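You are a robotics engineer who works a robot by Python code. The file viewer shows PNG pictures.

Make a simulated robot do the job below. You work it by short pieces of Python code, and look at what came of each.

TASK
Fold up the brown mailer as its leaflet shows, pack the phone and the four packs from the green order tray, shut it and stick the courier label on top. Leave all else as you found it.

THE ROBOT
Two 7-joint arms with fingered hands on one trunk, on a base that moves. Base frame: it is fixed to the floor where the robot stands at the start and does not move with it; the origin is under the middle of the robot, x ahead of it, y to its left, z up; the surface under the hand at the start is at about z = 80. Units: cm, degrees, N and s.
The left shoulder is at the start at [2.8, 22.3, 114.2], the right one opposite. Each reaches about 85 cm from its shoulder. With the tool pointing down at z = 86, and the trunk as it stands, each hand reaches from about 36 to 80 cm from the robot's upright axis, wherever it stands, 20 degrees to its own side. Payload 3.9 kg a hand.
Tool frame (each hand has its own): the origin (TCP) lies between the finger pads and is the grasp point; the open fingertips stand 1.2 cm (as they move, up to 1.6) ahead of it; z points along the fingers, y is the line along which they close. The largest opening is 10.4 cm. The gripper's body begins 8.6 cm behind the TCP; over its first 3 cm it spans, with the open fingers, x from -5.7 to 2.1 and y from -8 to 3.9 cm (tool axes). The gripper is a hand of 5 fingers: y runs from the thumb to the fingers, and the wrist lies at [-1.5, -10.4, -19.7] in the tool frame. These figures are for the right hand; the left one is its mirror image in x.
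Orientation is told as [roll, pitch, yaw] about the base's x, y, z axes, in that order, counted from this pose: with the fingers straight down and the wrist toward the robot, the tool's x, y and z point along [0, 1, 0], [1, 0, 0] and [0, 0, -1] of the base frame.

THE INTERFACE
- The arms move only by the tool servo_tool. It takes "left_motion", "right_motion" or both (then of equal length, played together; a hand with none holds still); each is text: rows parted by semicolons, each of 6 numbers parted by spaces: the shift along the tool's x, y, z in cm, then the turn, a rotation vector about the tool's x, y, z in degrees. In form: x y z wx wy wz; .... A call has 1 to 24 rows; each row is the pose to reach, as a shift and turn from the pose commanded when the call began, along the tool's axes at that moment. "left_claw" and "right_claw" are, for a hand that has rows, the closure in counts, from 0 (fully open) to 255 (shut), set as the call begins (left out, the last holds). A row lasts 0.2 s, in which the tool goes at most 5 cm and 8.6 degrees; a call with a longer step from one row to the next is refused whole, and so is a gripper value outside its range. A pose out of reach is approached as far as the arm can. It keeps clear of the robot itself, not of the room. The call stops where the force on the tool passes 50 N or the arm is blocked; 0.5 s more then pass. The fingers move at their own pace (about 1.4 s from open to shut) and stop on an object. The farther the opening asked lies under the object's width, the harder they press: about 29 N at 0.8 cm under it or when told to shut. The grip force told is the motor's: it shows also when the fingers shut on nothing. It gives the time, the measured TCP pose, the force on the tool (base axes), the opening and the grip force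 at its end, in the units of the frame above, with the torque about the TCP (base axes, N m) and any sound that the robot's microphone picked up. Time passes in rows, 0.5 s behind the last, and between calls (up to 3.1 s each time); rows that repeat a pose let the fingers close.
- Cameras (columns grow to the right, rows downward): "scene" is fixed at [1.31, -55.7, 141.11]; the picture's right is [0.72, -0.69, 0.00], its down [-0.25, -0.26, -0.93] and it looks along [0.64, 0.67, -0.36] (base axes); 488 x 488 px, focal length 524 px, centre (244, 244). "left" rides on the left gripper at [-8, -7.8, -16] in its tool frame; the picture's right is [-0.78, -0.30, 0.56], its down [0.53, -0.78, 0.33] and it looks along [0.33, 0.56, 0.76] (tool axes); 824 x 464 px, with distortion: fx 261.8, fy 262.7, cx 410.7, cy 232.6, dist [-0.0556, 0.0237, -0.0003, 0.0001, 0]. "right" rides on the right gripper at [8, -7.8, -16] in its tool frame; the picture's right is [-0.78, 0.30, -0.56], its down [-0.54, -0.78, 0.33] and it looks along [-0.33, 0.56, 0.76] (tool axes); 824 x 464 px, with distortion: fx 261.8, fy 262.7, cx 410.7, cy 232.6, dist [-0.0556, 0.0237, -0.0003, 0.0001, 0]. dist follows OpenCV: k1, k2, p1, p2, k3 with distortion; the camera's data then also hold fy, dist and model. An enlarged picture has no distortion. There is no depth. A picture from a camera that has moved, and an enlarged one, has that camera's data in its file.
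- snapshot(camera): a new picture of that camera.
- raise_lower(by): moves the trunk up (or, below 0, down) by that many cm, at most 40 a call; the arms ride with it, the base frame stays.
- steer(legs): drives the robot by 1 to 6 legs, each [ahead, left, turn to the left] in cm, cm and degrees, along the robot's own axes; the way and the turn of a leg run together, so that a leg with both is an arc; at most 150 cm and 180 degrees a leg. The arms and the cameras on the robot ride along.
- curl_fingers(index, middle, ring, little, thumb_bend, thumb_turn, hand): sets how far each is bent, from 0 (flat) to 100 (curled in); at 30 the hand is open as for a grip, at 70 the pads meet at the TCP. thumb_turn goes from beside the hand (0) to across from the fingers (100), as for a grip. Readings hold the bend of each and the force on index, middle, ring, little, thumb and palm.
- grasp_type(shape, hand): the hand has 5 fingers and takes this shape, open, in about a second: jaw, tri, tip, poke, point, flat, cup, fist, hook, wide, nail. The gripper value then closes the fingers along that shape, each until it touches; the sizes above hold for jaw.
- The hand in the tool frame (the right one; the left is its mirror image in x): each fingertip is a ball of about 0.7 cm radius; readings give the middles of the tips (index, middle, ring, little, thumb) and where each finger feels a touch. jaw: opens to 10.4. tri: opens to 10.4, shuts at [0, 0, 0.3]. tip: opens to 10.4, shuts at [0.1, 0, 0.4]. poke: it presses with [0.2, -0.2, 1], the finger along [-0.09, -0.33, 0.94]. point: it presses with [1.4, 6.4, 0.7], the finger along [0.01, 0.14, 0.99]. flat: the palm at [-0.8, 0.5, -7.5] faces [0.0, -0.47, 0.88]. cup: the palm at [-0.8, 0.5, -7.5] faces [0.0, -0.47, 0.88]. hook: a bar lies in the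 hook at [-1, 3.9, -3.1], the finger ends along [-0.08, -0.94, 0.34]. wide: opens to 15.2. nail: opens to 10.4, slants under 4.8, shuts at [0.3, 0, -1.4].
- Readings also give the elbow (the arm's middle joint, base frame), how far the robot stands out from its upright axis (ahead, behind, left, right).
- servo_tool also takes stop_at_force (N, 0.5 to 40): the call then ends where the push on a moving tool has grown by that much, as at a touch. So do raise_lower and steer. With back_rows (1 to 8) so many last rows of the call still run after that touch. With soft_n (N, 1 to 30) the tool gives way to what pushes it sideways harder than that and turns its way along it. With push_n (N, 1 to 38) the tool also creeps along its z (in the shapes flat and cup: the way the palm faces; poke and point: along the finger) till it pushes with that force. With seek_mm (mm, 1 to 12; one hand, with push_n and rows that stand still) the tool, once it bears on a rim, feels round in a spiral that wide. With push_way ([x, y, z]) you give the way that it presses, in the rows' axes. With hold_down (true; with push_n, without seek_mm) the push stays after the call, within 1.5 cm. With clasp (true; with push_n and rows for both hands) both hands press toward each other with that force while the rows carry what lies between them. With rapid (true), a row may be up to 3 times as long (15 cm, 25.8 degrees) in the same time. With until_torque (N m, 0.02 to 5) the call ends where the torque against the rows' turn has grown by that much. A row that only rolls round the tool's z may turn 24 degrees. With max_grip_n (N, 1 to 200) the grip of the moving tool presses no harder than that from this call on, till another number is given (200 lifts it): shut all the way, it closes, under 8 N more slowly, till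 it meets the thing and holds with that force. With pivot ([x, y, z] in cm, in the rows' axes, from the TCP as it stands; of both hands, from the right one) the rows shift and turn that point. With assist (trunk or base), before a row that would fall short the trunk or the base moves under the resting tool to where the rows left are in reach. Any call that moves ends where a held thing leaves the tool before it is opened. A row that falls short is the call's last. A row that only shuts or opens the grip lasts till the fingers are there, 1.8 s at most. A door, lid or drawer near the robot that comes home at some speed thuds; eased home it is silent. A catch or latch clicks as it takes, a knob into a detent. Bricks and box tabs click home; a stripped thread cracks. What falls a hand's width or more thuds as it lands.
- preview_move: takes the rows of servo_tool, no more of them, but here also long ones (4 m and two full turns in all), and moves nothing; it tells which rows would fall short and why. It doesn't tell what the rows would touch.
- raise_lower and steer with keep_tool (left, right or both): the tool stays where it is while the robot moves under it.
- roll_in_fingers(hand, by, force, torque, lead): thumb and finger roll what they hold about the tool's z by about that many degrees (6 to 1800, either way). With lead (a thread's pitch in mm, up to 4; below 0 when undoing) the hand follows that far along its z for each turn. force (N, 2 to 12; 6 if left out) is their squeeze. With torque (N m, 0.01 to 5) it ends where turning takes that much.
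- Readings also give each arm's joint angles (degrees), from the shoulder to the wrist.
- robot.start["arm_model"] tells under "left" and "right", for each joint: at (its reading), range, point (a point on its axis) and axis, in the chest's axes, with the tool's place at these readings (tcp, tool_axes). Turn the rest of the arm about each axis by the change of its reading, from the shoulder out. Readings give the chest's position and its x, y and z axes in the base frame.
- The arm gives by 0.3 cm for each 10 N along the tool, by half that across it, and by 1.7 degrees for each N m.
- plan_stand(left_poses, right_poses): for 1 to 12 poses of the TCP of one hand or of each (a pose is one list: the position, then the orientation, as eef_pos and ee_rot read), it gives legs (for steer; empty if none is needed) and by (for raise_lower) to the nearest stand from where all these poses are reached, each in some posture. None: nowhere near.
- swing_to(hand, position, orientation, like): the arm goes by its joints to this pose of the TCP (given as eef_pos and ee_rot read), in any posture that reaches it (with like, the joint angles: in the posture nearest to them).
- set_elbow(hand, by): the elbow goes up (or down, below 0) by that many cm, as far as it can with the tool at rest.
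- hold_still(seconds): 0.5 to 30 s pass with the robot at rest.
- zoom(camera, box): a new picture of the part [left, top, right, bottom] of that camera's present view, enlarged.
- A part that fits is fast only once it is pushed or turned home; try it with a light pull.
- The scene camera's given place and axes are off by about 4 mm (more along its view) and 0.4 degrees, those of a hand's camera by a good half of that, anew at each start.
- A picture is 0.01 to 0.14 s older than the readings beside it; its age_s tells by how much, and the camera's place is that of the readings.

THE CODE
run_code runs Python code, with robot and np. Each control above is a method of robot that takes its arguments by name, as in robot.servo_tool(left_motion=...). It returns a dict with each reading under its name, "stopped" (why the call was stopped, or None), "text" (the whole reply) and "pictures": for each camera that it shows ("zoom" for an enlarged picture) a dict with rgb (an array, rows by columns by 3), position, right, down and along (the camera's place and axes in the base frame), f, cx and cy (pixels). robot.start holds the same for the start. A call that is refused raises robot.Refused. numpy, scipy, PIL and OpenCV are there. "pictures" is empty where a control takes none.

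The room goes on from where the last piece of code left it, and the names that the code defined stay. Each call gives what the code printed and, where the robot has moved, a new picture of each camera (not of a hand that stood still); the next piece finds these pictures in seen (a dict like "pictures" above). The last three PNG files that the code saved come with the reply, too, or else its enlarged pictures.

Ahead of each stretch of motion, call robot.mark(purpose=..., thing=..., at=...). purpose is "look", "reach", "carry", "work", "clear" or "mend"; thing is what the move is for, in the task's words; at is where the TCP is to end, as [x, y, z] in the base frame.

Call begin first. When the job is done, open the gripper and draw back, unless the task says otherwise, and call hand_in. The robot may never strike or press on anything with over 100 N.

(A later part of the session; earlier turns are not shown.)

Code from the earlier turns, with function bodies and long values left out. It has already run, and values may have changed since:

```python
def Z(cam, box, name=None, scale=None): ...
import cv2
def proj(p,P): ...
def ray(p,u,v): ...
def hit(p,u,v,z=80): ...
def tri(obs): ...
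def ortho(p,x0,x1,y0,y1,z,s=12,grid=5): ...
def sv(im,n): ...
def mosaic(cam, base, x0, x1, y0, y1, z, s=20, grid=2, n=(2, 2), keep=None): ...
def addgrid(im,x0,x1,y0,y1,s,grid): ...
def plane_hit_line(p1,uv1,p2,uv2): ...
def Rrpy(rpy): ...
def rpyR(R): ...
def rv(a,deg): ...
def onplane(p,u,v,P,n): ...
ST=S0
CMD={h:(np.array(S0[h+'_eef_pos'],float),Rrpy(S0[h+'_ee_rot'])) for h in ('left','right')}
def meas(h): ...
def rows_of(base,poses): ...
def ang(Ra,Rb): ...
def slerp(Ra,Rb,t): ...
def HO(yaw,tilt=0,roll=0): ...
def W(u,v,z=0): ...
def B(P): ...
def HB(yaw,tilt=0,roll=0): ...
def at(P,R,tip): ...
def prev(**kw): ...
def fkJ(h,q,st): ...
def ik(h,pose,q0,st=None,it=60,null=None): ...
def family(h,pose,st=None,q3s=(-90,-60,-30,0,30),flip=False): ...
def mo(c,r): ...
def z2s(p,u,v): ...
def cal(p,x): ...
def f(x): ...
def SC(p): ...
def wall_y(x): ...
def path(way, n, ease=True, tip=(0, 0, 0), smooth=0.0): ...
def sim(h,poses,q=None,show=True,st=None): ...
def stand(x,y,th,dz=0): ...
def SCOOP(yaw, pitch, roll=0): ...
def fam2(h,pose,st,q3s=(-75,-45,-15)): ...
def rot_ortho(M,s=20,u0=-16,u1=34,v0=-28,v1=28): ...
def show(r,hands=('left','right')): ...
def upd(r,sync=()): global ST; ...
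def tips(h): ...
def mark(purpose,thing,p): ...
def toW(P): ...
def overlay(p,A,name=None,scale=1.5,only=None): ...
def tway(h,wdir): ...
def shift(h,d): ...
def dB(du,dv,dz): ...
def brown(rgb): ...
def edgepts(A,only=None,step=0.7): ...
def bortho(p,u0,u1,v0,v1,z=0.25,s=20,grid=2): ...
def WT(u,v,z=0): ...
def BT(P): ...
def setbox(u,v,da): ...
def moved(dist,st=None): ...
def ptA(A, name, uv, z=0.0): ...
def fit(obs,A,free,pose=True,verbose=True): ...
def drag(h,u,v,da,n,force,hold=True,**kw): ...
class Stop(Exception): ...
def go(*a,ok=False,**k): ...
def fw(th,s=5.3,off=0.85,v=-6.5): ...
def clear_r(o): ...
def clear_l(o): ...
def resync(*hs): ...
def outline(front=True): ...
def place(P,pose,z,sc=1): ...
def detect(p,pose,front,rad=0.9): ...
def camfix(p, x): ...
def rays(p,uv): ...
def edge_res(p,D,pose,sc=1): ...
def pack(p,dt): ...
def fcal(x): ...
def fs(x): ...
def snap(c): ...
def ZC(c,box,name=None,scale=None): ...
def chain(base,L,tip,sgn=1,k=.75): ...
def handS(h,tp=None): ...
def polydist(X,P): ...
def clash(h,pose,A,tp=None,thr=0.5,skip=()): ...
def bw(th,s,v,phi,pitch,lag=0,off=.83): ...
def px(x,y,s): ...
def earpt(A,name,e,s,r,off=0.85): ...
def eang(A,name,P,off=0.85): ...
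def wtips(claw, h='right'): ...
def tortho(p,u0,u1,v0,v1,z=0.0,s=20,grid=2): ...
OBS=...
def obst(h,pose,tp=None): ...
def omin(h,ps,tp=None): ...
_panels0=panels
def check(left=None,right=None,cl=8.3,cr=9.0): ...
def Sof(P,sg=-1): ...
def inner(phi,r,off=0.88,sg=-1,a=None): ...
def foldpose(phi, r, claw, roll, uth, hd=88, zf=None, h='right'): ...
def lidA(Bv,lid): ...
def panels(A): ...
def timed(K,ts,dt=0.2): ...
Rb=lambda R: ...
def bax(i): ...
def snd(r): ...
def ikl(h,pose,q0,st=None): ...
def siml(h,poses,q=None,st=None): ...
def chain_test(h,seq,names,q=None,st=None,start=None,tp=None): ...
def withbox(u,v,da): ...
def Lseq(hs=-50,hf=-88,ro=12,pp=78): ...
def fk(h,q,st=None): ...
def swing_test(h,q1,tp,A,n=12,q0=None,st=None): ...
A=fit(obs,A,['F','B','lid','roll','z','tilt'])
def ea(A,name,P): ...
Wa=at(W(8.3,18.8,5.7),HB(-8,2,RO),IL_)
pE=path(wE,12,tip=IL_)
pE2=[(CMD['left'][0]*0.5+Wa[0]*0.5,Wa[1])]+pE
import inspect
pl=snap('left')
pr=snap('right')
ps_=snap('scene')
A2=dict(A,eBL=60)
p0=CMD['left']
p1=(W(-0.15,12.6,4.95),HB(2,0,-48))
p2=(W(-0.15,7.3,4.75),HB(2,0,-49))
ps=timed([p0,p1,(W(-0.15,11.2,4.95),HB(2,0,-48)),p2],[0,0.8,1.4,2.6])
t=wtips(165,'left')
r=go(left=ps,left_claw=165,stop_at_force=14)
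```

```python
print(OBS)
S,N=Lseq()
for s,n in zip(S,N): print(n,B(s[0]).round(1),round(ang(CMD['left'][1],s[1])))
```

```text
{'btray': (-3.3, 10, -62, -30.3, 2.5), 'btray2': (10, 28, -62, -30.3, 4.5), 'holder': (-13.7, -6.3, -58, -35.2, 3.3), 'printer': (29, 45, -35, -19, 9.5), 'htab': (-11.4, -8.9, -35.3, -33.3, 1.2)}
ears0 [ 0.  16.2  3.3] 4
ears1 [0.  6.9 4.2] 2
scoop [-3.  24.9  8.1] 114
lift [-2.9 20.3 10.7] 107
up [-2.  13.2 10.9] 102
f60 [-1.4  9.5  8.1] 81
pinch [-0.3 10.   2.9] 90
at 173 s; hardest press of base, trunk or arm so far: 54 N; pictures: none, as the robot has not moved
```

```python
A.update(eFL=90,eBL=90)
def Aroll(A,ro,**k):
    return dict(A,roll=ro,z=10.8*np.sin(np.radians(ro)),**k)
def rep(h,ps,As,tp,step=1,thr=0.6,q=None,skip=()):
    oo=siml(h,ps,q=q)
    for i in list(range(0,len(ps)-1,step))+[len(ps)-1]:
        p=ps[i];Ai=As[i] if isinstance(As,list) else As;t=tp[i] if isinstance(tp,list) else tp
        print(i,B(p[0]).round(1),'idx',B(p[0]+p[1]@t[0]).round(1),oo[i][0].round().astype(int),'e%.1f'%oo[i][1],'cl %.1f'%(clear_l([oo[i]]) if h=='left' else clear_r([oo[i]])),obst(h,p,t),clash(h,p,Ai,t,thr=thr,skip=skip))
    return oo
t83=wtips(83,'left');t165=wtips(165,'left')
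p0=CMD['left'];sc=at(W(-3.0,26.8,2.4),SCOOP(-50,18),t83[0])
way=[p0,(W(-0.15,14.5,5.6),HB(2,0,-49)),(W(-1.5,21.5,9),slerp(p0[1],sc[1],0.4)),(W(-2.8,25.3,10),slerp(p0[1],sc[1],0.85)),sc]
ps=path(way,22,smooth=0.5)
tps=[t165 if i<5 else t83 for i in range(len(ps))]
As=[Aroll(A,np.interp(i,[14,21],[2,7])) for i in range(len(ps))]
oo=rep('left',ps,As,tps)
print(B(sc[0]+t83@sc[1].T).round(1),B(sc[0]+sc[1]@[1.5,-10.4,-19.7]))
print(panels(As[-1])['IL'].round(1))
```

```text
0 [-0.2  9.2  5. ] idx [3.4 8.6 5.2] [ 38  14 -18  79  58 -61  23] e0.0 cl 18.2 ('table', 1.8) eFL/thumbM -1.0 eFL/thumb -0.9 eBL/indexP 0.5 eBL/indexM -0.5 eBL/index -0.5 eBL/middleM -0.4 eBL/middle -0.8 eBL/ring -0.1
1 [-0.1 11.5  5.2] idx [ 3.4 10.9  5.4] [ 38  16 -17  78  60 -62  21] e0.0 cl 17.0 ('table', 2.1) eFL/thumb -0.1 eBL/index -0.3
2 [-0.2 13.7  5.6] idx [ 3.4 13.1  5.8] [ 39  18 -15  77  63 -63  19] e0.0 cl 16.0 ('table', 2.4) 
3 [-0.3 15.2  5.9] idx [ 3.3 14.8  6. ] [ 39  19 -14  78  63 -64  23] e0.0 cl 15.4 ('table', 2.5) 
4 [-0.5 16.1  6.4] idx [ 3.1 15.9  6.2] [ 38  20 -13  79  61 -66  29] e0.0 cl 15.1 ('table', 2.6) 
5 [-0.6 17.   6.8] idx [ 5.2 17.7  6. ] [ 38  20 -12  80  60 -67  36] e0.0 cl 14.8 ('table', 2.7) 
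6 [-0.8 18.   7.3] idx [ 4.9 19.1  6. ] [ 38  21 -11  81  59 -69  43] e0.0 cl 14.4 ('table', 2.6) 
7 [-1.  19.   7.8] idx [ 4.5 20.5  6.1] [ 38  21  -9  82  57 -71  50] e0.0 cl 14.1 ('table', 2.6) 
8 [-1.2 20.1  8.3] idx [ 4.  21.9  6.1] [ 38  22  -8  83  56 -74  57] e0.0 cl 13.8 ('table', 2.7) 
9 [-1.4 21.2  8.8] idx [ 3.4 23.2  6.1] [ 38  22  -7  84  55 -77  65] e0.0 cl 13.6 ('table', 2.8) 
10 [-1.6 21.9  9.1] idx [ 2.8 24.1  5.9] [ 38  22  -6  85  54 -79  72] e0.0 cl 13.5 ('table', 2.8) 
11 [-1.8 22.4  9.2] idx [ 2.2 24.9  5.6] [ 38  22  -5  86  53 -82  79] e0.0 cl 13.5 ('table', 2.7) 
12 [-2.  22.9  9.4] idx [ 1.5 25.5  5.3] [ 38  22  -4  86  52 -84  86] e0.0 cl 13.6 ('table', 2.6) 
13 [-2.2 23.5  9.5] idx [ 0.8 26.   5.1] [ 38  22  -3  86  51 -87  93] e0.0 cl 13.7 ('table', 2.6) 
14 [-2.3 24.   9.6] idx [ 0.1 26.5  4.9] [ 38  22  -3  87  50 -90  99] e0.0 cl 13.8 ('table', 2.7) 
15 [-2.5 24.4  9.8] idx [-0.6 26.9  4.7] [ 39  21  -2  87  49 -92 105] e0.0 cl 13.9 ('table', 2.8) 
16 [-2.7 24.9  9.9] idx [-1.3 27.3  4.6] [ 39  21  -1  87  49 -95 111] e0.0 cl 14.1 ('table', 2.9) 
17 [-2.7 25.2  9.8] idx [-1.9 27.4  4.4] [ 40  20   0  86  49 -97 116] e0.0 cl 14.3 ('table', 2.9) IL/ring 0.3
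18 [-2.7 25.3  9.4] idx [-2.2 27.3  3.9] [ 40  20   0  85  48 -98 120] e0.0 cl 14.6 ('table', 2.6) IL/middle 0.2 IL/ring -0.4
19 [-2.6 25.3  8.9] idx [-2.5 27.1  3.3] [ 40  19   1  85  47 -99 124] e0.0 cl 15.0 ('table', 2.2) IL/middle 0.1 IL/ring -0.2
20 [-2.5 25.2  8.5] idx [-2.8 27.   2.8] [  40   18    1   84   47 -100  127] e0.0 cl 15.4 ('table', 1.9) IL/ring 0.6
21 [-2.5 25.2  8.1] idx [-3.  26.8  2.4] [  40   18    1   83   46 -100  130] e0.0 cl 15.5 ('table', 1.6) 
[[-3.  26.8  2.4]
 [-4.2 25.6  2.4]
 [-5.8 24.9  2.4]
 [-8.1 25.2  3.3]
 [-1.2 23.7 13.7]] [-13.59753382  36.16262896  24.0825611 ]
[[-6.2 18.4  3.8]
 [-5.9 25.3  4.6]
 [ 5.8 25.3  4.6]
 [ 6.1 18.4  3.8]]
at 173 s; hardest press of base, trunk or arm so far: 54 N; pictures: none, as the robot has not moved
```

```python
sc=at(W(-3.6,28.0,2.1),SCOOP(-50,18),t83[0])
pA=(W(-0.6,17.0,7.0),slerp(p0[1],sc[1],0.14))
ps=path([p0,(W(-0.15,13.5,5.5),HB(2,0,-49)),pA],7,smooth=0.4)
o=check(left=ps)
mark('clear','left ears of the mailer',pA[0])
r=go(left=ps)
pl=snap('left');overlay(pl,A,'l.png',1.5)
```

```text
check left err 0.02 clear 14.8 q [ 38  20 -12  80  60 -67  36] elbow [12. 26. 90.]
  [left resynced; off by [ 0.89 -3.79 -1.43]]
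t 174.5 stopped=stopped in row 5 (left hand): the held thing left the tool; the commanded pose is now the measured one
 L box[-0.04 13.15  5.57] rot[-48.9, 0.0, 7.4] F[0.0, 1.0, 0.7] T[0.01, 0.03, 0.03] open 5.37 grip 0.0 ff[0.0, 0.1, 0.0, 0.1, 0.0, 0.0]
    q[ 38  18 -15  80  61 -63  21] elbow[12.56, 24.9, 89.17]
 extra {'right_touch': [[0.33, 0.6, 0.35], [-1.13, 0.51, 0.29], [-2.69, 0.41, 0.02], None, [-0.09, -0.37, 0.02]], "left joints allow a turn about the tool's z of": [70.0, -120.0], 'hardest press of base, trunk or arm so far': '54 N', 'stops so far': 1, 'stopped in row 5 (left hand)': 'the held thing left the tool; the commanded pose is now the measured one'}
STOPPED: stopped in row 5 (left hand): the held thing left the tool; the commanded pose is now the measured one
t 174.5 stopped=stopped in row 5 (left hand): the held thing left the tool; the commanded pose is now the measured one
 L box[-0.04 13.15  5.57] rot[-48.9, 0.0, 7.4] F[0.0, 1.0, 0.7] T[0.01, 0.03, 0.03] open 5.37 grip 0.0 ff[0.0, 0.1, 0.0, 0.1, 0.0, 0.0]
    q[ 38  18 -15  80  61 -63  21] elbow[12.56, 24.9, 89.17]
 R box[  0.3  -10.66   2.68] rot[19.6, 8.7, -82.8] F[0.1, 0.2, 2.4] T[-0.04, -0.01, -0.01] open 0.92 grip 28.5 ff[14.2, 6.4, 1.8, 0.1, 22.6, 0.1]
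    q[  82   18  -94   79 -126  102  -15] elbow[37.54, -34.05, 107.5]
 extra {'right_touch': [[0.33, 0.6, 0.35], [-1.13, 0.51, 0.29], [-2.69, 0.41, 0.02], None, [-0.09, -0.37, 0.02]], "left joints allow a turn about the tool's z of": [70.0, -120.0], 'hardest press of base, trunk or arm so far': '54 N', 'stops so far': 1, 'stopped in row 5 (left hand)': 'the held thing left the tool; the commanded pose is now the measured one'}
Traceback (most recent call last):
  File "code138", line 6, in <module>
    r=go(left=ps)
  File "code38", line 7, in go
    print('STOPPED:',r['stopped']); show(r); raise Stop(r['stopped'])
                                             ^^^^^^^^^^^^^^^^^^^^^^^^
Stop: stopped in row 5 (left hand): the held thing left the tool; the commanded pose is now the measured one
at 175 s; hardest press of base, trunk or arm so far: 54 N; pictures: scene, left
```

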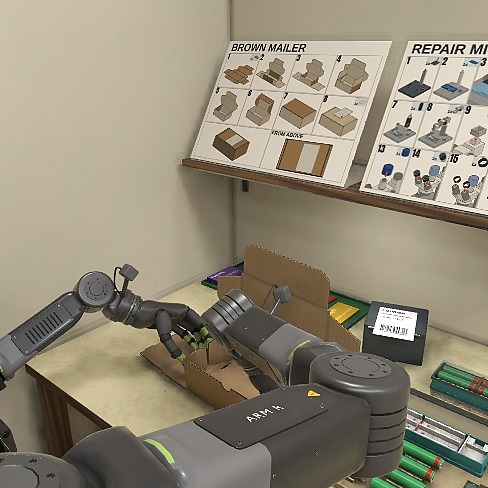

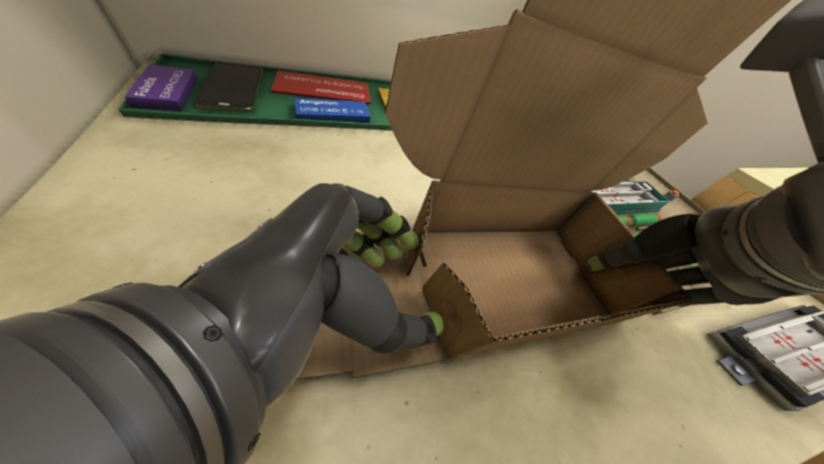

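```python
resync('right');resync('left')
pl=snap('left');overlay(pl,A,'l.png',1.5)
z=ZC('left',[360,120,720,400],'z.png',1)
print(z['rgb'].shape)
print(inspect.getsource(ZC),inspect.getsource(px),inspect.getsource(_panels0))
```

```text
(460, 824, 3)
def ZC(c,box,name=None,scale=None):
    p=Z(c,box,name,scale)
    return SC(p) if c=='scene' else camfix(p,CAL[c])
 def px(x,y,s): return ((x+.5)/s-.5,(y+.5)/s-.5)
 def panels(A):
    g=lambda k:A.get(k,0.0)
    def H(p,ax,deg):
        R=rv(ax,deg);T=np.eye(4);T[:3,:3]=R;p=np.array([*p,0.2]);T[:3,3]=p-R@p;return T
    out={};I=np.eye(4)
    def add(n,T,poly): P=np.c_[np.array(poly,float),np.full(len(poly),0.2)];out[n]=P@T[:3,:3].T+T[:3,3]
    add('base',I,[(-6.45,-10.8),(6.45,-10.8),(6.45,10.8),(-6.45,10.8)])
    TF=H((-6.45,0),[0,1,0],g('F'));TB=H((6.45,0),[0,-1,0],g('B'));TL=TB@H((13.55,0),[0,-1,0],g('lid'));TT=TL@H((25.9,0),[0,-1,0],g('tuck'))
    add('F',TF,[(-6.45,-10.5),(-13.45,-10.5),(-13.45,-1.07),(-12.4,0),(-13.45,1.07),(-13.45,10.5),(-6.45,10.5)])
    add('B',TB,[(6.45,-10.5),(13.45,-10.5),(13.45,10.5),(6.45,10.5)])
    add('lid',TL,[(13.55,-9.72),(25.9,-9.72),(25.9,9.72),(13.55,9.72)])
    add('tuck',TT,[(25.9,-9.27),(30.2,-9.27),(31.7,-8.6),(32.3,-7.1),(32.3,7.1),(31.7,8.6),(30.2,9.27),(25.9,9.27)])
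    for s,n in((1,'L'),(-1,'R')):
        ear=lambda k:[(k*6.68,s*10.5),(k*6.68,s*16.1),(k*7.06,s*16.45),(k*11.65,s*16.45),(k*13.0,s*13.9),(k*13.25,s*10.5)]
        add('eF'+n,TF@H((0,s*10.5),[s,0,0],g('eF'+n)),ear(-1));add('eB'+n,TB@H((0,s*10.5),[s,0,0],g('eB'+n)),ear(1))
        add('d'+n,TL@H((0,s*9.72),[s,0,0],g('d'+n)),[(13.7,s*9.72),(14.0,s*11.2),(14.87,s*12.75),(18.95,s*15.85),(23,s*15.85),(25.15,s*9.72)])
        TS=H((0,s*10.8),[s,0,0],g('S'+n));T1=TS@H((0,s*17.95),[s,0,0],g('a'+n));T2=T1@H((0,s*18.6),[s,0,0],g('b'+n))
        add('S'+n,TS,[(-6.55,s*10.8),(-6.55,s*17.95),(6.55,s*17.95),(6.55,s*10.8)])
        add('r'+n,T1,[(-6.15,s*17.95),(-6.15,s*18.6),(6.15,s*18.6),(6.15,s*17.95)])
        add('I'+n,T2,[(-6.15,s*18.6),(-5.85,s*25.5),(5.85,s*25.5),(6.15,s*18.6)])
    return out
at 175 s; hardest press of base, trunk or arm so far: 54 N; pictures: l.png, z.png
```

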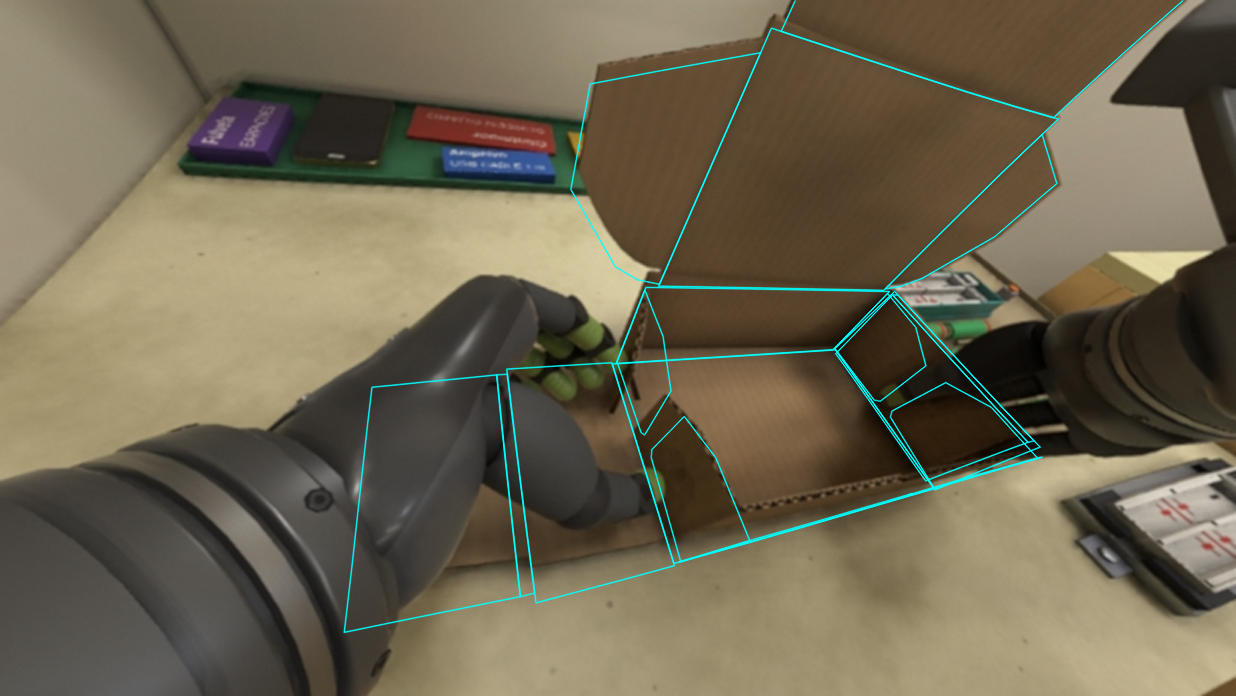

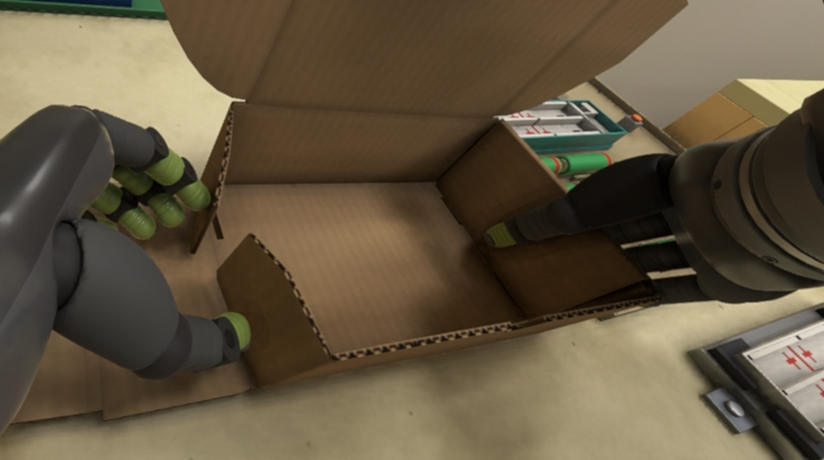

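```python
obs=[(z,'B',(13.45,10.5),(232,103)),(z,'B',(13.45,-10.1),(497,119)),(z,'F',(-13.45,10.5),(332,358)),(z,'eFL',(-11.65,16.45),(252,235)),(z,'eFL',(-7.06,16.45),(217,272)),(z,'eBL',(7.06,16.45),(193,252)),(z,'eBL',(11.65,16.45),(216,205)),(z,'SL',(-6.55,17.95),(103,419)),(z,'base',(6.35,-10.0),(437,182)),(z,'F',(-6.45,10.5),(258,387)),(pl,'lid',(25.9,9.72),px(778,16,1.5)),(pl,'lid',(25.9,-9.72),px(1057,118,1.5)),(pl,'dL',(23,15.85),px(597,66,1.5))]
A=fit(obs,A,['F','B','eFL','eBL','roll','z','lid','tilt'])
overlay(pl,A,'l.png',1.5);overlay(z,A,'z.png',1.5)
print(B(meas('right')[0]))
```

```text
box at [  4.06 -14.77] turn -3.1 {'F': np.float64(84.6), 'B': np.float64(88.3), 'eFL': np.float64(80.5), 'eBL': np.float64(70.2), 'roll': np.float64(2.4), 'z': np.float64(0.5), 'lid': np.float64(-0.5), 'tilt': np.float64(-0.3)} res [0.17 0.07 0.05 0.08 0.09 0.02 0.1  0.1  0.43 0.05 0.32 0.18 0.18]
[  0.10059371 -10.37858098   2.68      ]
at 175 s; hardest press of base, trunk or arm so far: 54 N; pictures: l.png, z.png
```

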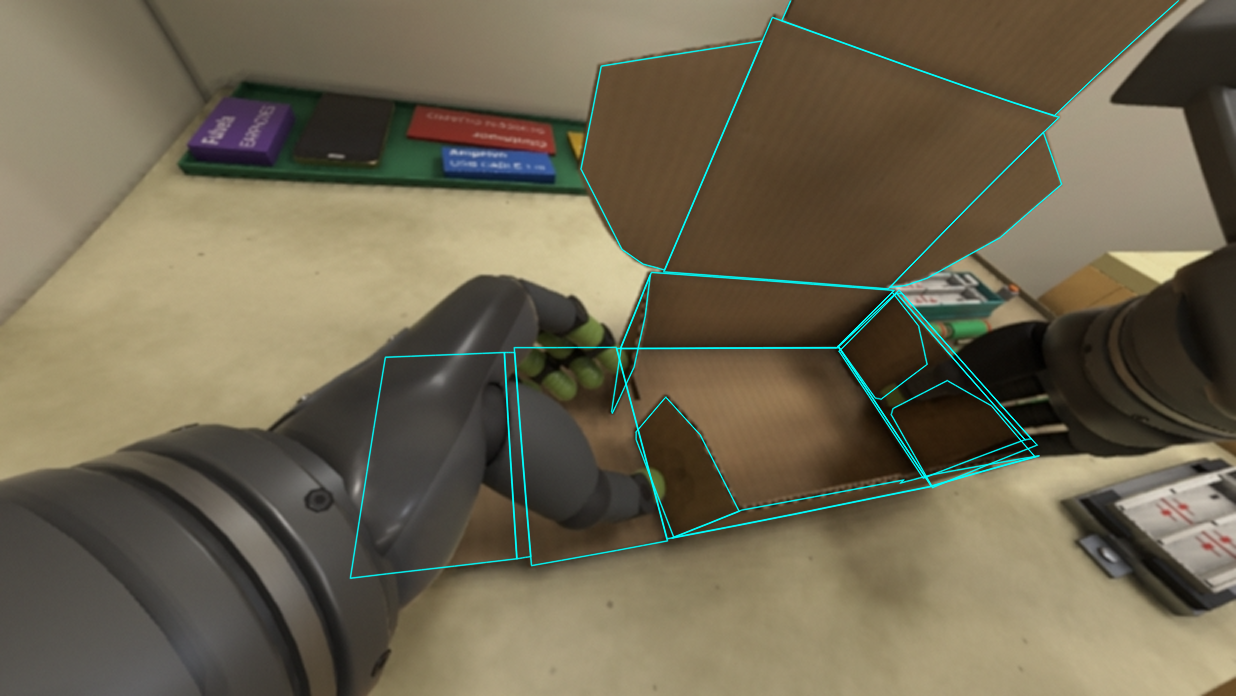

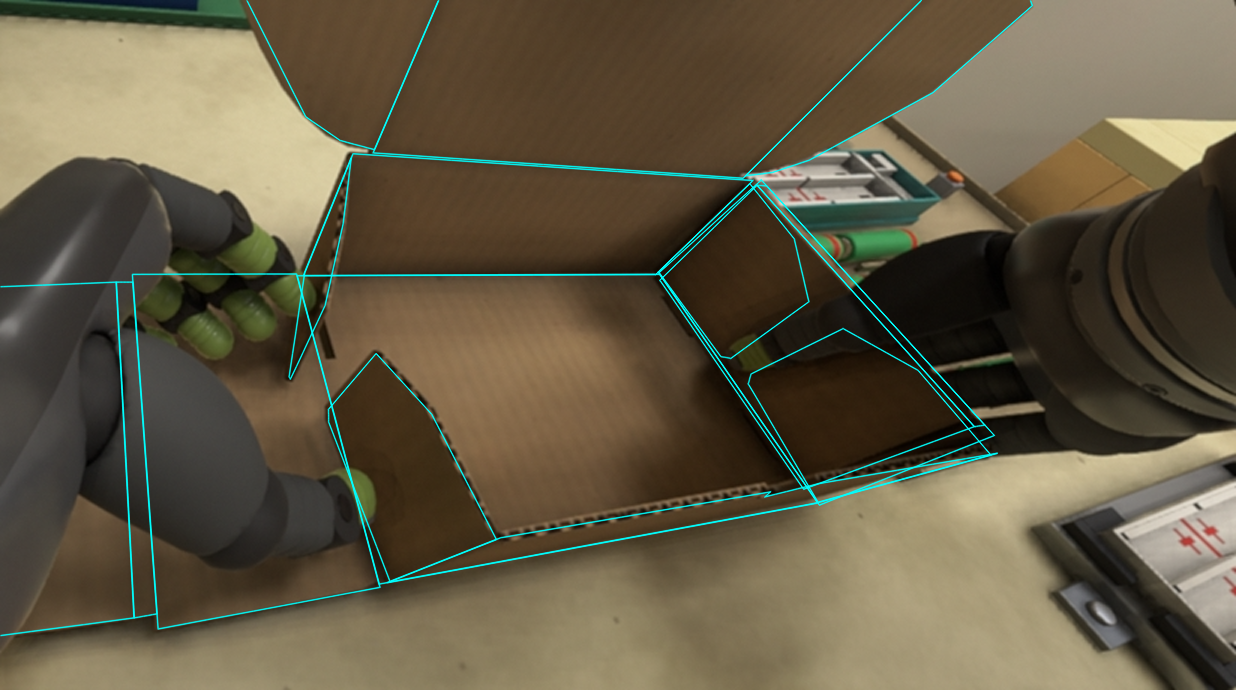

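```python
for claw in (165,150,140):
    t=wtips(claw,'left')
    for v in (9.5,8.3,7.3,6.8):
        p=(W(-0.1,v,4.7),HB(2,0,-49));X=B(p[0]+t@p[1].T);eb=eang(A,'eBL',X[0]);ef=eang(A,'eFL',X[4])
        print(claw,v,eb,ef,clash('left',p,dict(A,eBL=eb[0],eFL=ef[0]),t,thr=0.25))
```

```text
165 9.5 (131, np.float64(4.6), np.float64(3.4)) (126, np.float64(4.0), np.float64(3.4)) eFL/thumb 0.1 eBL/index 0.1
165 8.3 (143, np.float64(4.6), np.float64(4.2)) (140, np.float64(4.0), np.float64(4.0)) eFL/thumb 0.0 eBL/index 0.0
165 7.3 (150, np.float64(4.6), np.float64(4.9)) (147, np.float64(4.0), np.float64(4.7)) eFL/thumbM 0.2 eFL/thumb -0.0 eBL/indexM 0.2 eBL/index 0.0 eBL/middleM 0.2 eBL/middle 0.2
165 6.8 (153, np.float64(4.6), np.float64(5.3)) (150, np.float64(4.0), np.float64(5.1)) eFL/thumbM 0.1 eFL/thumb -0.0 eBL/indexM 0.1 eBL/index 0.0 eBL/middleM 0.1 eBL/middle 0.1
150 9.5 (137, np.float64(4.6), np.float64(3.0)) (131, np.float64(4.0), np.float64(3.0)) eFL/thumb 0.0 eBL/index 0.1 SL/little 0.2
150 8.3 (149, np.float64(4.6), np.float64(3.8)) (145, np.float64(4.0), np.float64(3.6)) eFL/thumb 0.0 eBL/index 0.1
150 7.3 (155, np.float64(4.6), np.float64(4.6)) (152, np.float64(4.0), np.float64(4.4)) eFL/thumbM 0.2 eFL/thumb -0.0 eBL/indexM 0.2 eBL/index 0.0 eBL/middleM 0.1 eBL/middle 0.1
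150 6.8 (158, np.float64(4.6), np.float64(5.0)) (155, np.float64(4.0), np.float64(4.8)) eFL/thumbM 0.1 eFL/thumb -0.0 eBL/indexM 0.2 eBL/index 0.1 eBL/middleM -0.0 eBL/middle -0.0
140 9.5 (141, np.float64(4.6), np.float64(2.8)) (135, np.float64(4.1), np.float64(2.7)) eFL/thumb 0.0 eBL/index 0.1
140 8.3 (153, np.float64(4.6), np.float64(3.6)) (149, np.float64(4.1), np.float64(3.4)) eFL/thumb -0.0 eBL/index 0.0
140 7.3 (159, np.float64(4.6), np.float64(4.4)) (156, np.float64(4.1), np.float64(4.2)) eFL/thumbM 0.2 eFL/thumb -0.0 eBL/index 0.0 eBL/middleM 0.0 eBL/middle 0.0
140 6.8 (161, np.float64(4.6), np.float64(4.9)) (158, np.float64(4.1), np.float64(4.6)) eFL/thumbM 0.1 eFL/thumb -0.1 eBL/indexM 0.2 eBL/index 0.0 eBL/middleM -0.1 eBL/middle -0.1
at 175 s; hardest press of base, trunk or arm so far: 54 N; pictures: none, as the robot has not moved
```

```python
p0=CMD['left'];p1=(W(0.0,11.3,5.0),HB(2,0,-49));p2=(W(0.0,7.2,4.9),HB(2,0,-49))
ps=timed([p0,p1,p2],[0,0.4,1.2])
check(left=ps)
mark('work','left ears of the mailer',p2[0])
r=go(left=ps,left_claw=150,ok=True)
X=B(tips('left'));print(X.round(1),eang(A,'eBL',X[0]),eang(A,'eFL',X[4]))
pl=snap('left');overlay(pl,dict(A,eBL=155,eFL=152),'l.png',1.5)
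```

```text
check left err 0.02 clear 16.9 q [ 41  12 -20  75  59 -61  20] elbow [15. 22. 90.]
  [left off [-0.18 -0.    0.01] 0.2 deg]
t 177.2 stopped=None
 L box[-0.18  7.2   4.91] rot[-49.1, 0.0, 4.3] F[-1.3, -0.4, 0.0] T[-0.03, -0.01, 0.06] open 6.47 grip 4.5 ff[0.5, 0.2, 0.0, 0.0, 0.8, 0.1]
    q[ 41  12 -20  76  58 -61  21] elbow[14.82, 21.68, 89.51]
 extra {'left_touch': [[-0.99, 4.5, 0.47], None, None, None, [-0.43, -4.87, 0.39]], 'right_touch': [[0.35, 0.59, 0.48], [-1.09, 0.44, 0.35], [-2.75, 0.41, -0.03], None, [-0.06, -0.47, -0.03]], "left joints allow a turn about the tool's z of": [60.0, -110.0], 'hardest press of base, trunk or arm so far': '54 N', 'stops so far': 1}
[[ 3.6  6.6  5.2]
 [ 3.6  7.7  3.9]
 [ 3.6  9.2  2.8]
 [ 3.7 11.   2.5]
 [-4.1  6.8  4.7]] (153, np.float64(4.9), np.float64(4.8)) (154, np.float64(4.3), np.float64(4.5))
at 177 s; hardest press of base, trunk or arm so far: 54 N; pictures: scene, left, l.png
```

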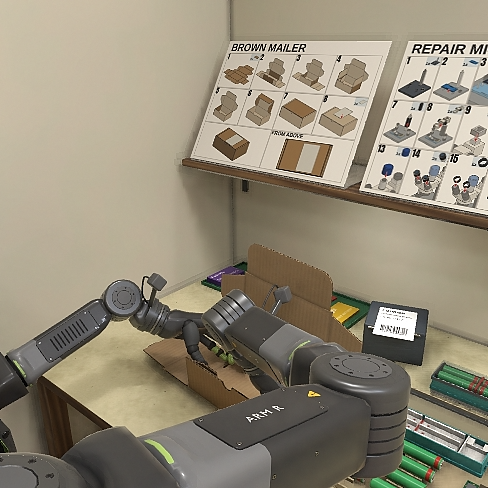

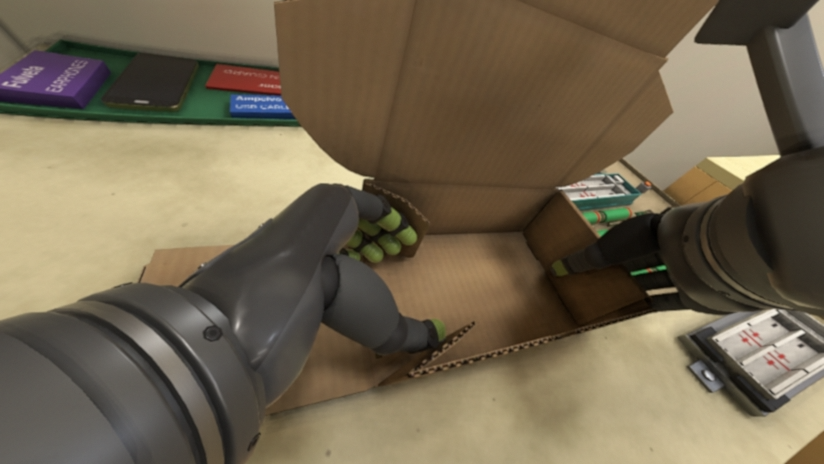

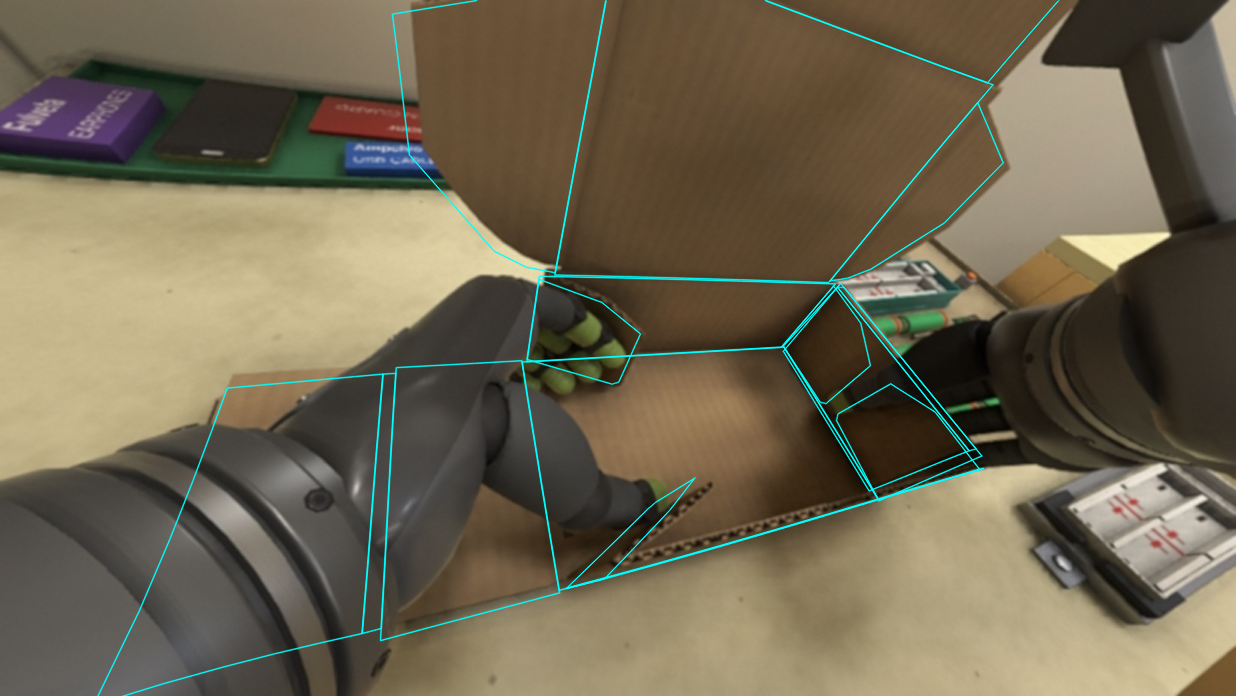

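```python
z=ZC('left',[250,120,690,420],'z.png',1.5)
print(z['rgb'].shape,B(meas('right')[0]),ST['right_force'] if 'right_force' in ST else '')
```

```text
(460, 824, 3) [  0.08006797 -10.65800663   2.79      ]
at 177 s; hardest press of base, trunk or arm so far: 54 N; pictures: z.png
```

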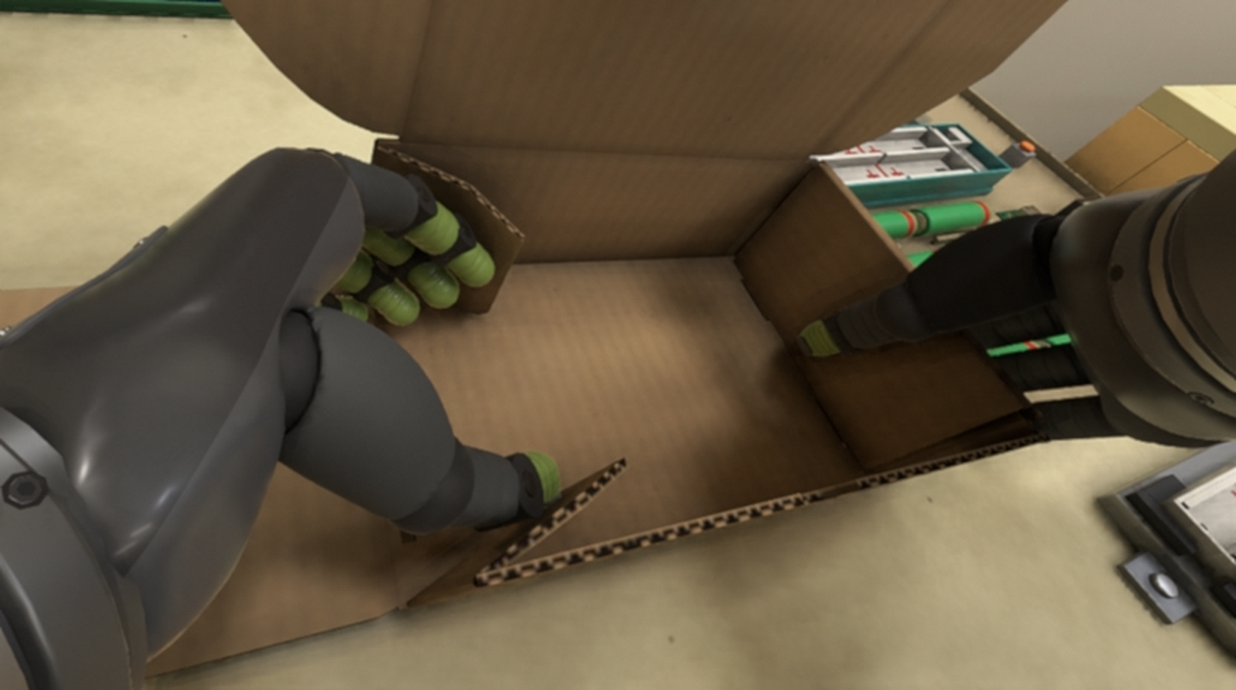

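```python
p0=CMD['left'];t125=wtips(122,'left')
sc=at(W(-3.6,28.0,2.1),SCOOP(-50,18),t83[0])
pa=(W(0.35,7.3,4.95),HB(2,0,-49))
pB=(W(-1.6,22.5,9.6),slerp(p0[1],sc[1],0.45))
ps=[pa,pa]+path([pa,(W(0.3,14.0,5.7),HB(2,0,-49)),pB],12,smooth=0.4)
oo=rep('left',ps,dict(A,eBL=90,eFL=90),t125,step=2,skip=('eBL','eFL'))
check(left=ps)
mark('clear','left ears of the mailer',pB[0])
r=go(left=ps,left_claw=122,ok=True)
pl=snap('left');overlay(pl,dict(A,eBL=90,eFL=90),'l.png',1.5)
```

```text
0 [0.4 7.3 5. ] idx [5.2 6.8 5.2] [ 42  12 -20  74  59 -60  20] e0.0 cl 19.6 ('table', 2.0) B/indexM 0.4 B/index 0.4 B/middleP 0.1 B/middleM -0.3 B/middle -0.3 B/ringM -0.2 B/ring -0.2
2 [0.3 9.2 5.2] idx [5.1 8.6 5.4] [ 42  13 -18  73  61 -61  18] e0.0 cl 18.7 ('table', 2.2) B/indexM 0.4 B/index 0.4 B/middleM 0.1 B/middle 0.1
4 [ 0.2 14.   5.8] idx [ 5.1 13.5  6. ] [ 43  17 -16  70  65 -64  15] e0.0 cl 16.5 ('table', 2.7) 
6 [-0.2 16.2  6.7] idx [ 4.6 16.4  6.2] [ 43  19 -14  73  63 -67  28] e0.0 cl 15.5 ('table', 2.7) 
8 [-0.7 18.4  7.7] idx [ 3.9 19.2  6.5] [ 42  20 -12  75  60 -70  43] e0.0 cl 14.6 ('table', 2.8) 
10 [-1.1 20.4  8.6] idx [ 3.1 21.7  6.7] [ 42  22 -10  77  58 -74  55] e0.0 cl 13.9 ('table', 3.1) 
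12 [-1.5 22.   9.4] idx [ 2.4 23.6  6.9] [ 42  22  -8  78  57 -78  65] e0.0 cl 13.4 ('table', 3.5) 
13 [-1.6 22.5  9.6] idx [ 2.1 24.2  7. ] [ 43  23  -8  78  57 -79  68] e0.0 cl 13.2 ('table', 3.7) 
  check left err 0.02 clear 13.2 q [ 43  23  -8  78  57 -79  68] elbow [13. 28. 92.]
  [left off [-0.13  0.11  0.16] 0.5 deg]
t 180.5 stopped=None
 L box[-1.73 22.61  9.76] rot[-60.3, 36.8, 36.0] F[0.1, -0.1, 0.7] T[-0.02, 0.01, 0.0] open 7.96 grip 0.1 ff[0.0, 0.0, 0.1, 0.1, 0.1, 0.1]
    q[ 42  23  -7  79  56 -79  69] elbow[12.79, 27.93, 91.65]
 extra {'right_touch': [[0.42, 0.57, 0.46], [-1.09, 0.42, 0.3], [-2.58, 0.27, 0.03], None, [-0.16, -0.41, 0.08]], "left joints allow a turn about the tool's z of": [100.0, -80.0], 'hardest press of base, trunk or arm so far': '54 N', 'stops so far': 1}
at 181 s; hardest press of base, trunk or arm so far: 54 N; pictures: scene, left, l.png
```

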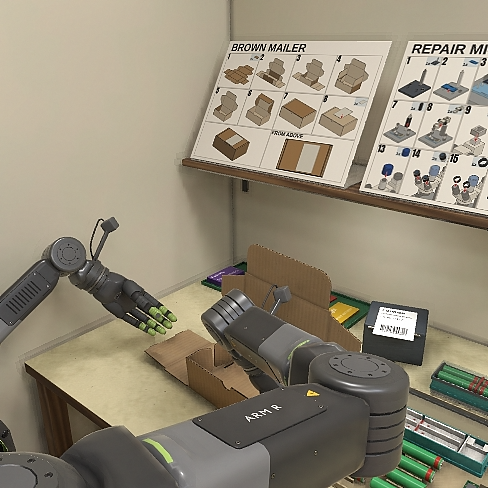

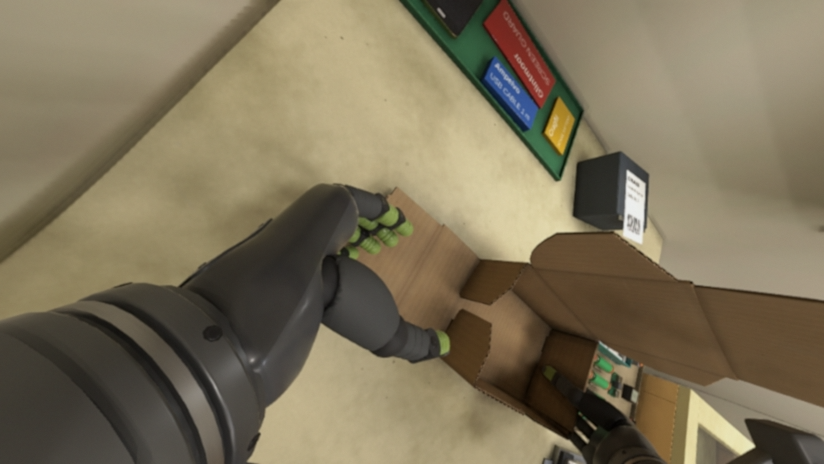

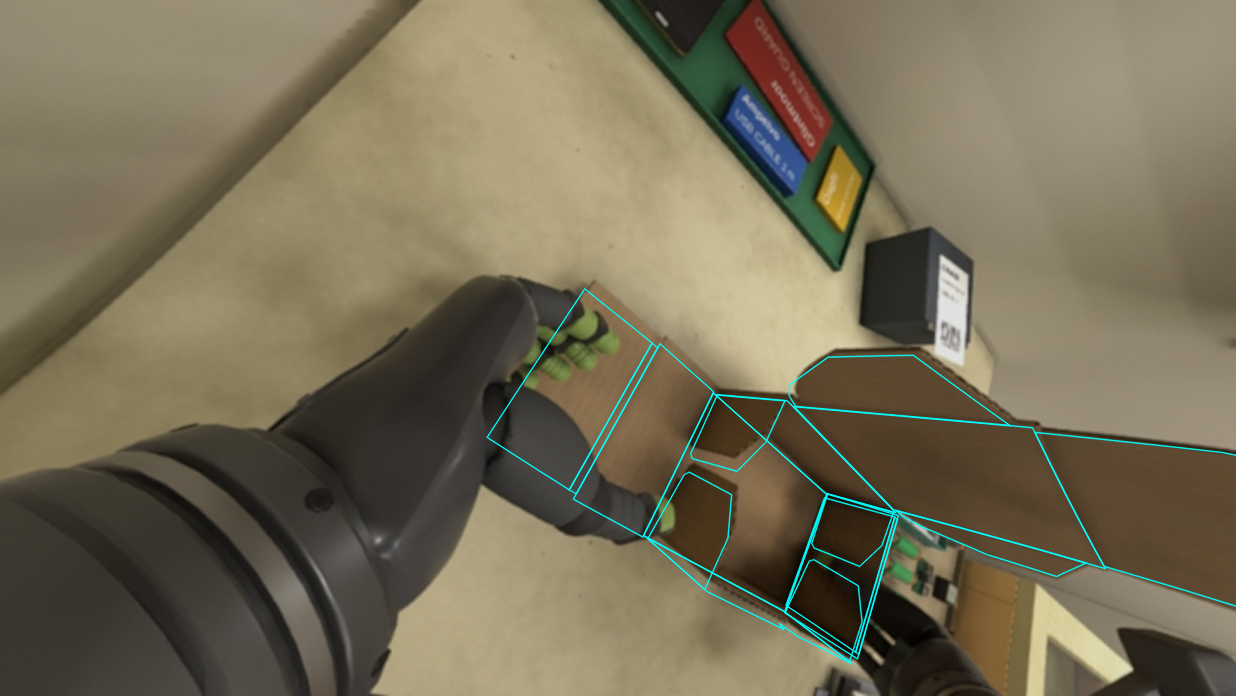

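```python
z=ZC('left',[360,170,640,450],'z.png',1.5)
zs=ZC('scene',[130,300,270,440],'zs.png',2)
print(z['rgb'].shape,zs['rgb'].shape)
overlay(zs,A,'zs2.png',2)
```

```text
(460, 824, 3) (488, 488, 3)
at 181 s; hardest press of base, trunk or arm so far: 54 N; pictures: z.png, zs.png, zs2.png
```

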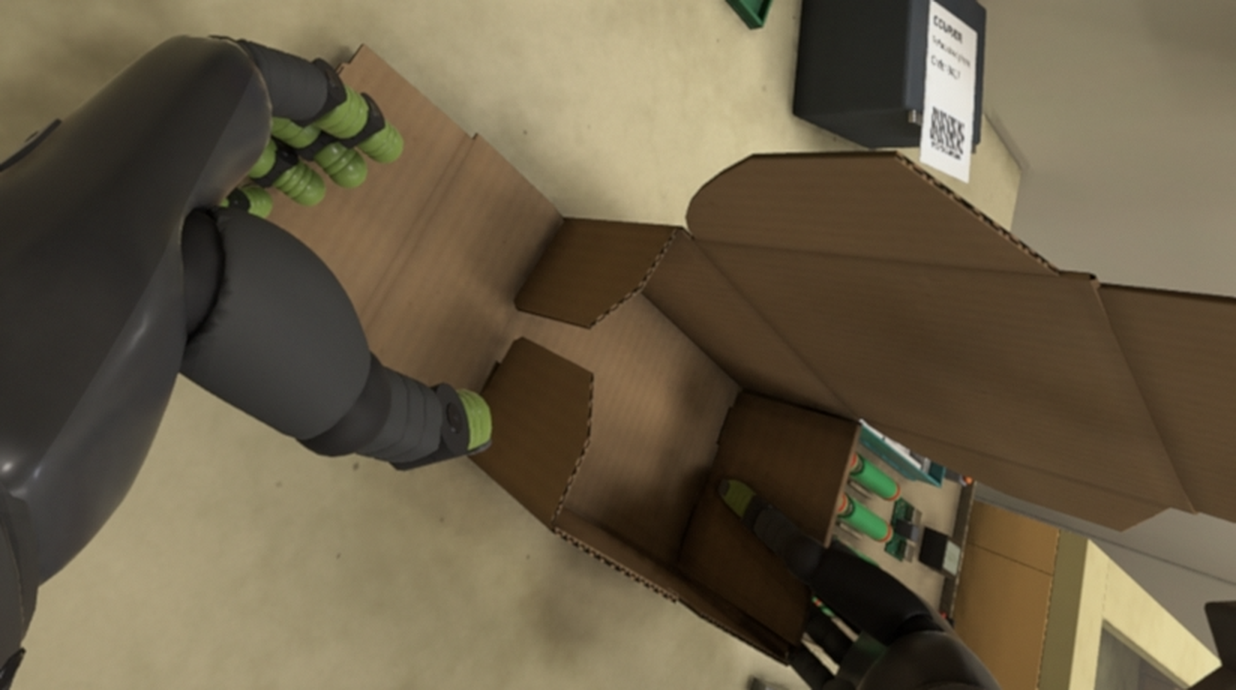

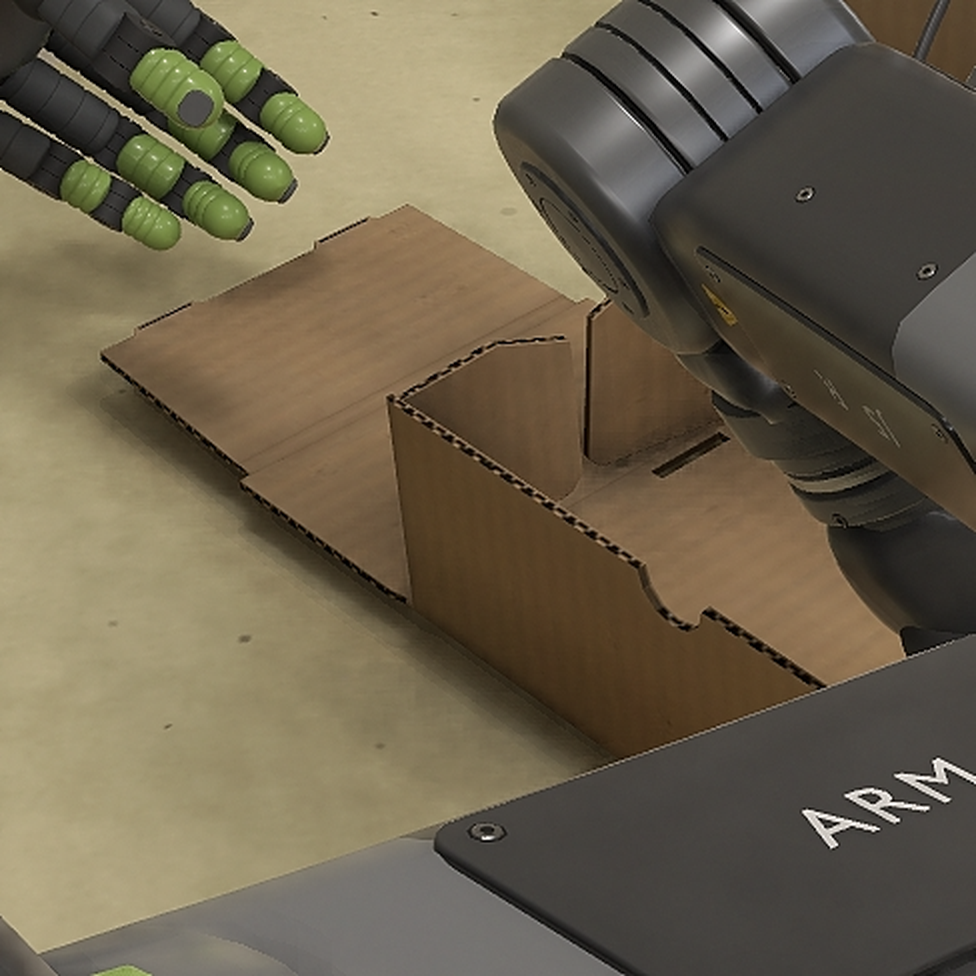

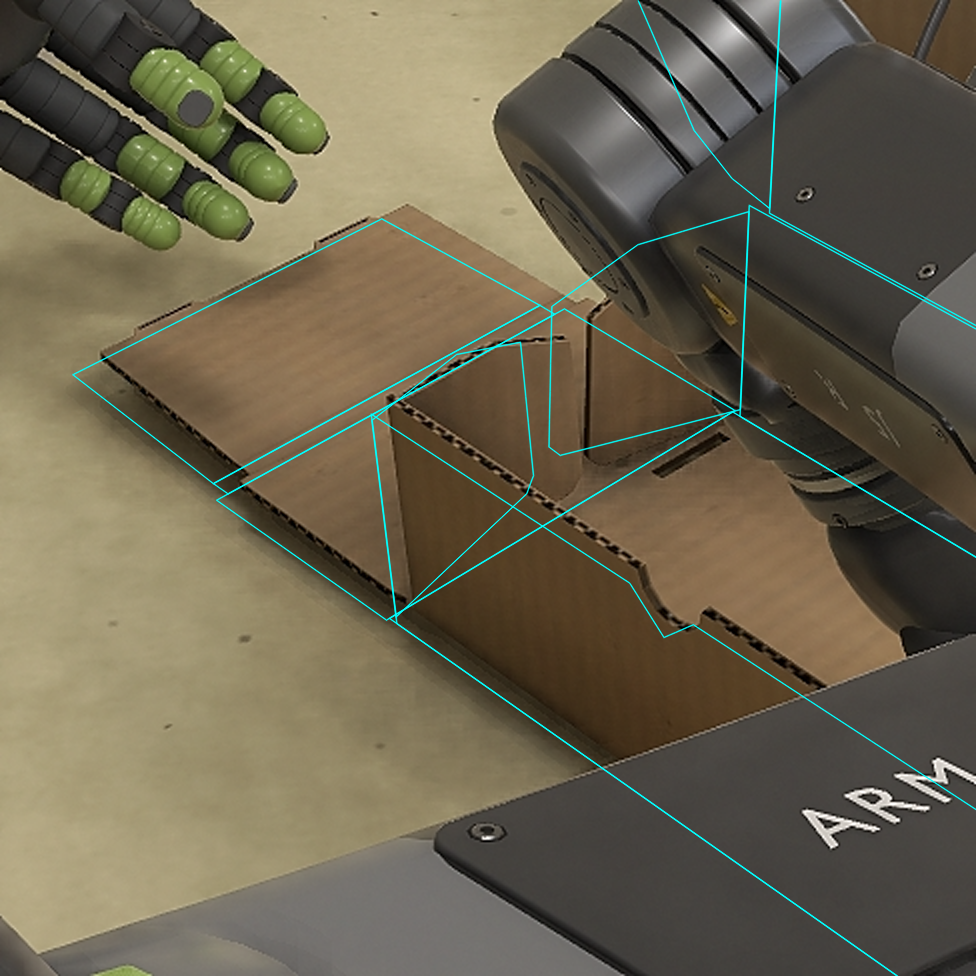

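```python
a=lambda x,y:px(x,y,1.5);b=lambda x,y:px(x,y,2)
obs=[(z,'IL',(5.85,25.5),a(362,45)),(z,'SL',(6.55,17.95),a(477,134)),(z,'B',(13.45,10.5),a(683,227)),(z,'F',(-13.45,10.5),a(553,530)),(z,'eFL',(-11.65,16.45),a(591,375)),(z,'eFL',(-7.06,16.45),a(522,338)),(z,'eBL',(11.65,16.45),a(591,326)),(z,'eBL',(7.06,16.45),a(517,310)),(z,'lid',(25.9,9.72),a(1096,278)),(z,'dL',(23,15.85),a(897,153)),(z,'F',(-13.45,-10.5),a(788,664)),
(zs,'IL',(-5.85,25.5),b(101,356)),(zs,'IL',(5.85,25.5),b(408,206)),(zs,'SL',(-6.55,17.95),b(241,485)),(zs,'F',(-13.45,10.5),b(389,398)),(zs,'F',(-6.45,10.5),b(412,610)),(zs,'eFL',(-11.65,16.45),b(568,339)),(zs,'eBL',(7.06,16.45),b(586,456)),(zs,'eBL',(11.65,16.45),b(589,318))]
A=fit(obs,A,['F','B','eFL','eBL','roll','z','lid','tilt','SL'])
print(panels(A)['IL'].round(2),panels(A)['base'].round(2),B(meas('right')[0]))
```

```text
box at [  4.55 -14.89] turn -4.0 {'F': np.float64(84.9), 'B': np.float64(88.5), 'eFL': np.float64(89.4), 'eBL': np.float64(81.4), 'roll': np.float64(2.6), 'z': np.float64(0.5), 'lid': np.float64(0.5), 'tilt': np.float64(-0.5), 'SL': np.float64(-0.2)} res [0.08 0.05 0.02 0.03 0.05 0.05 0.09 0.1  0.04 0.03 0.05 0.11 0.03 0.08
 0.06 0.1  0.11 0.09 0.12]
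[[-6.15 18.58  1.51]
 [-5.85 25.47  1.81]
 [ 5.85 25.47  1.91]
 [ 6.15 18.57  1.62]] [[ -6.45 -10.79   0.19]
 [  6.45 -10.8    0.3 ]
 [  6.45  10.78   1.29]
 [ -6.45  10.79   1.18]] [ -0.42395736 -10.58193412   2.85      ]
at 181 s; hardest press of base, trunk or arm so far: 54 N; pictures: none, as the robot has not moved
```

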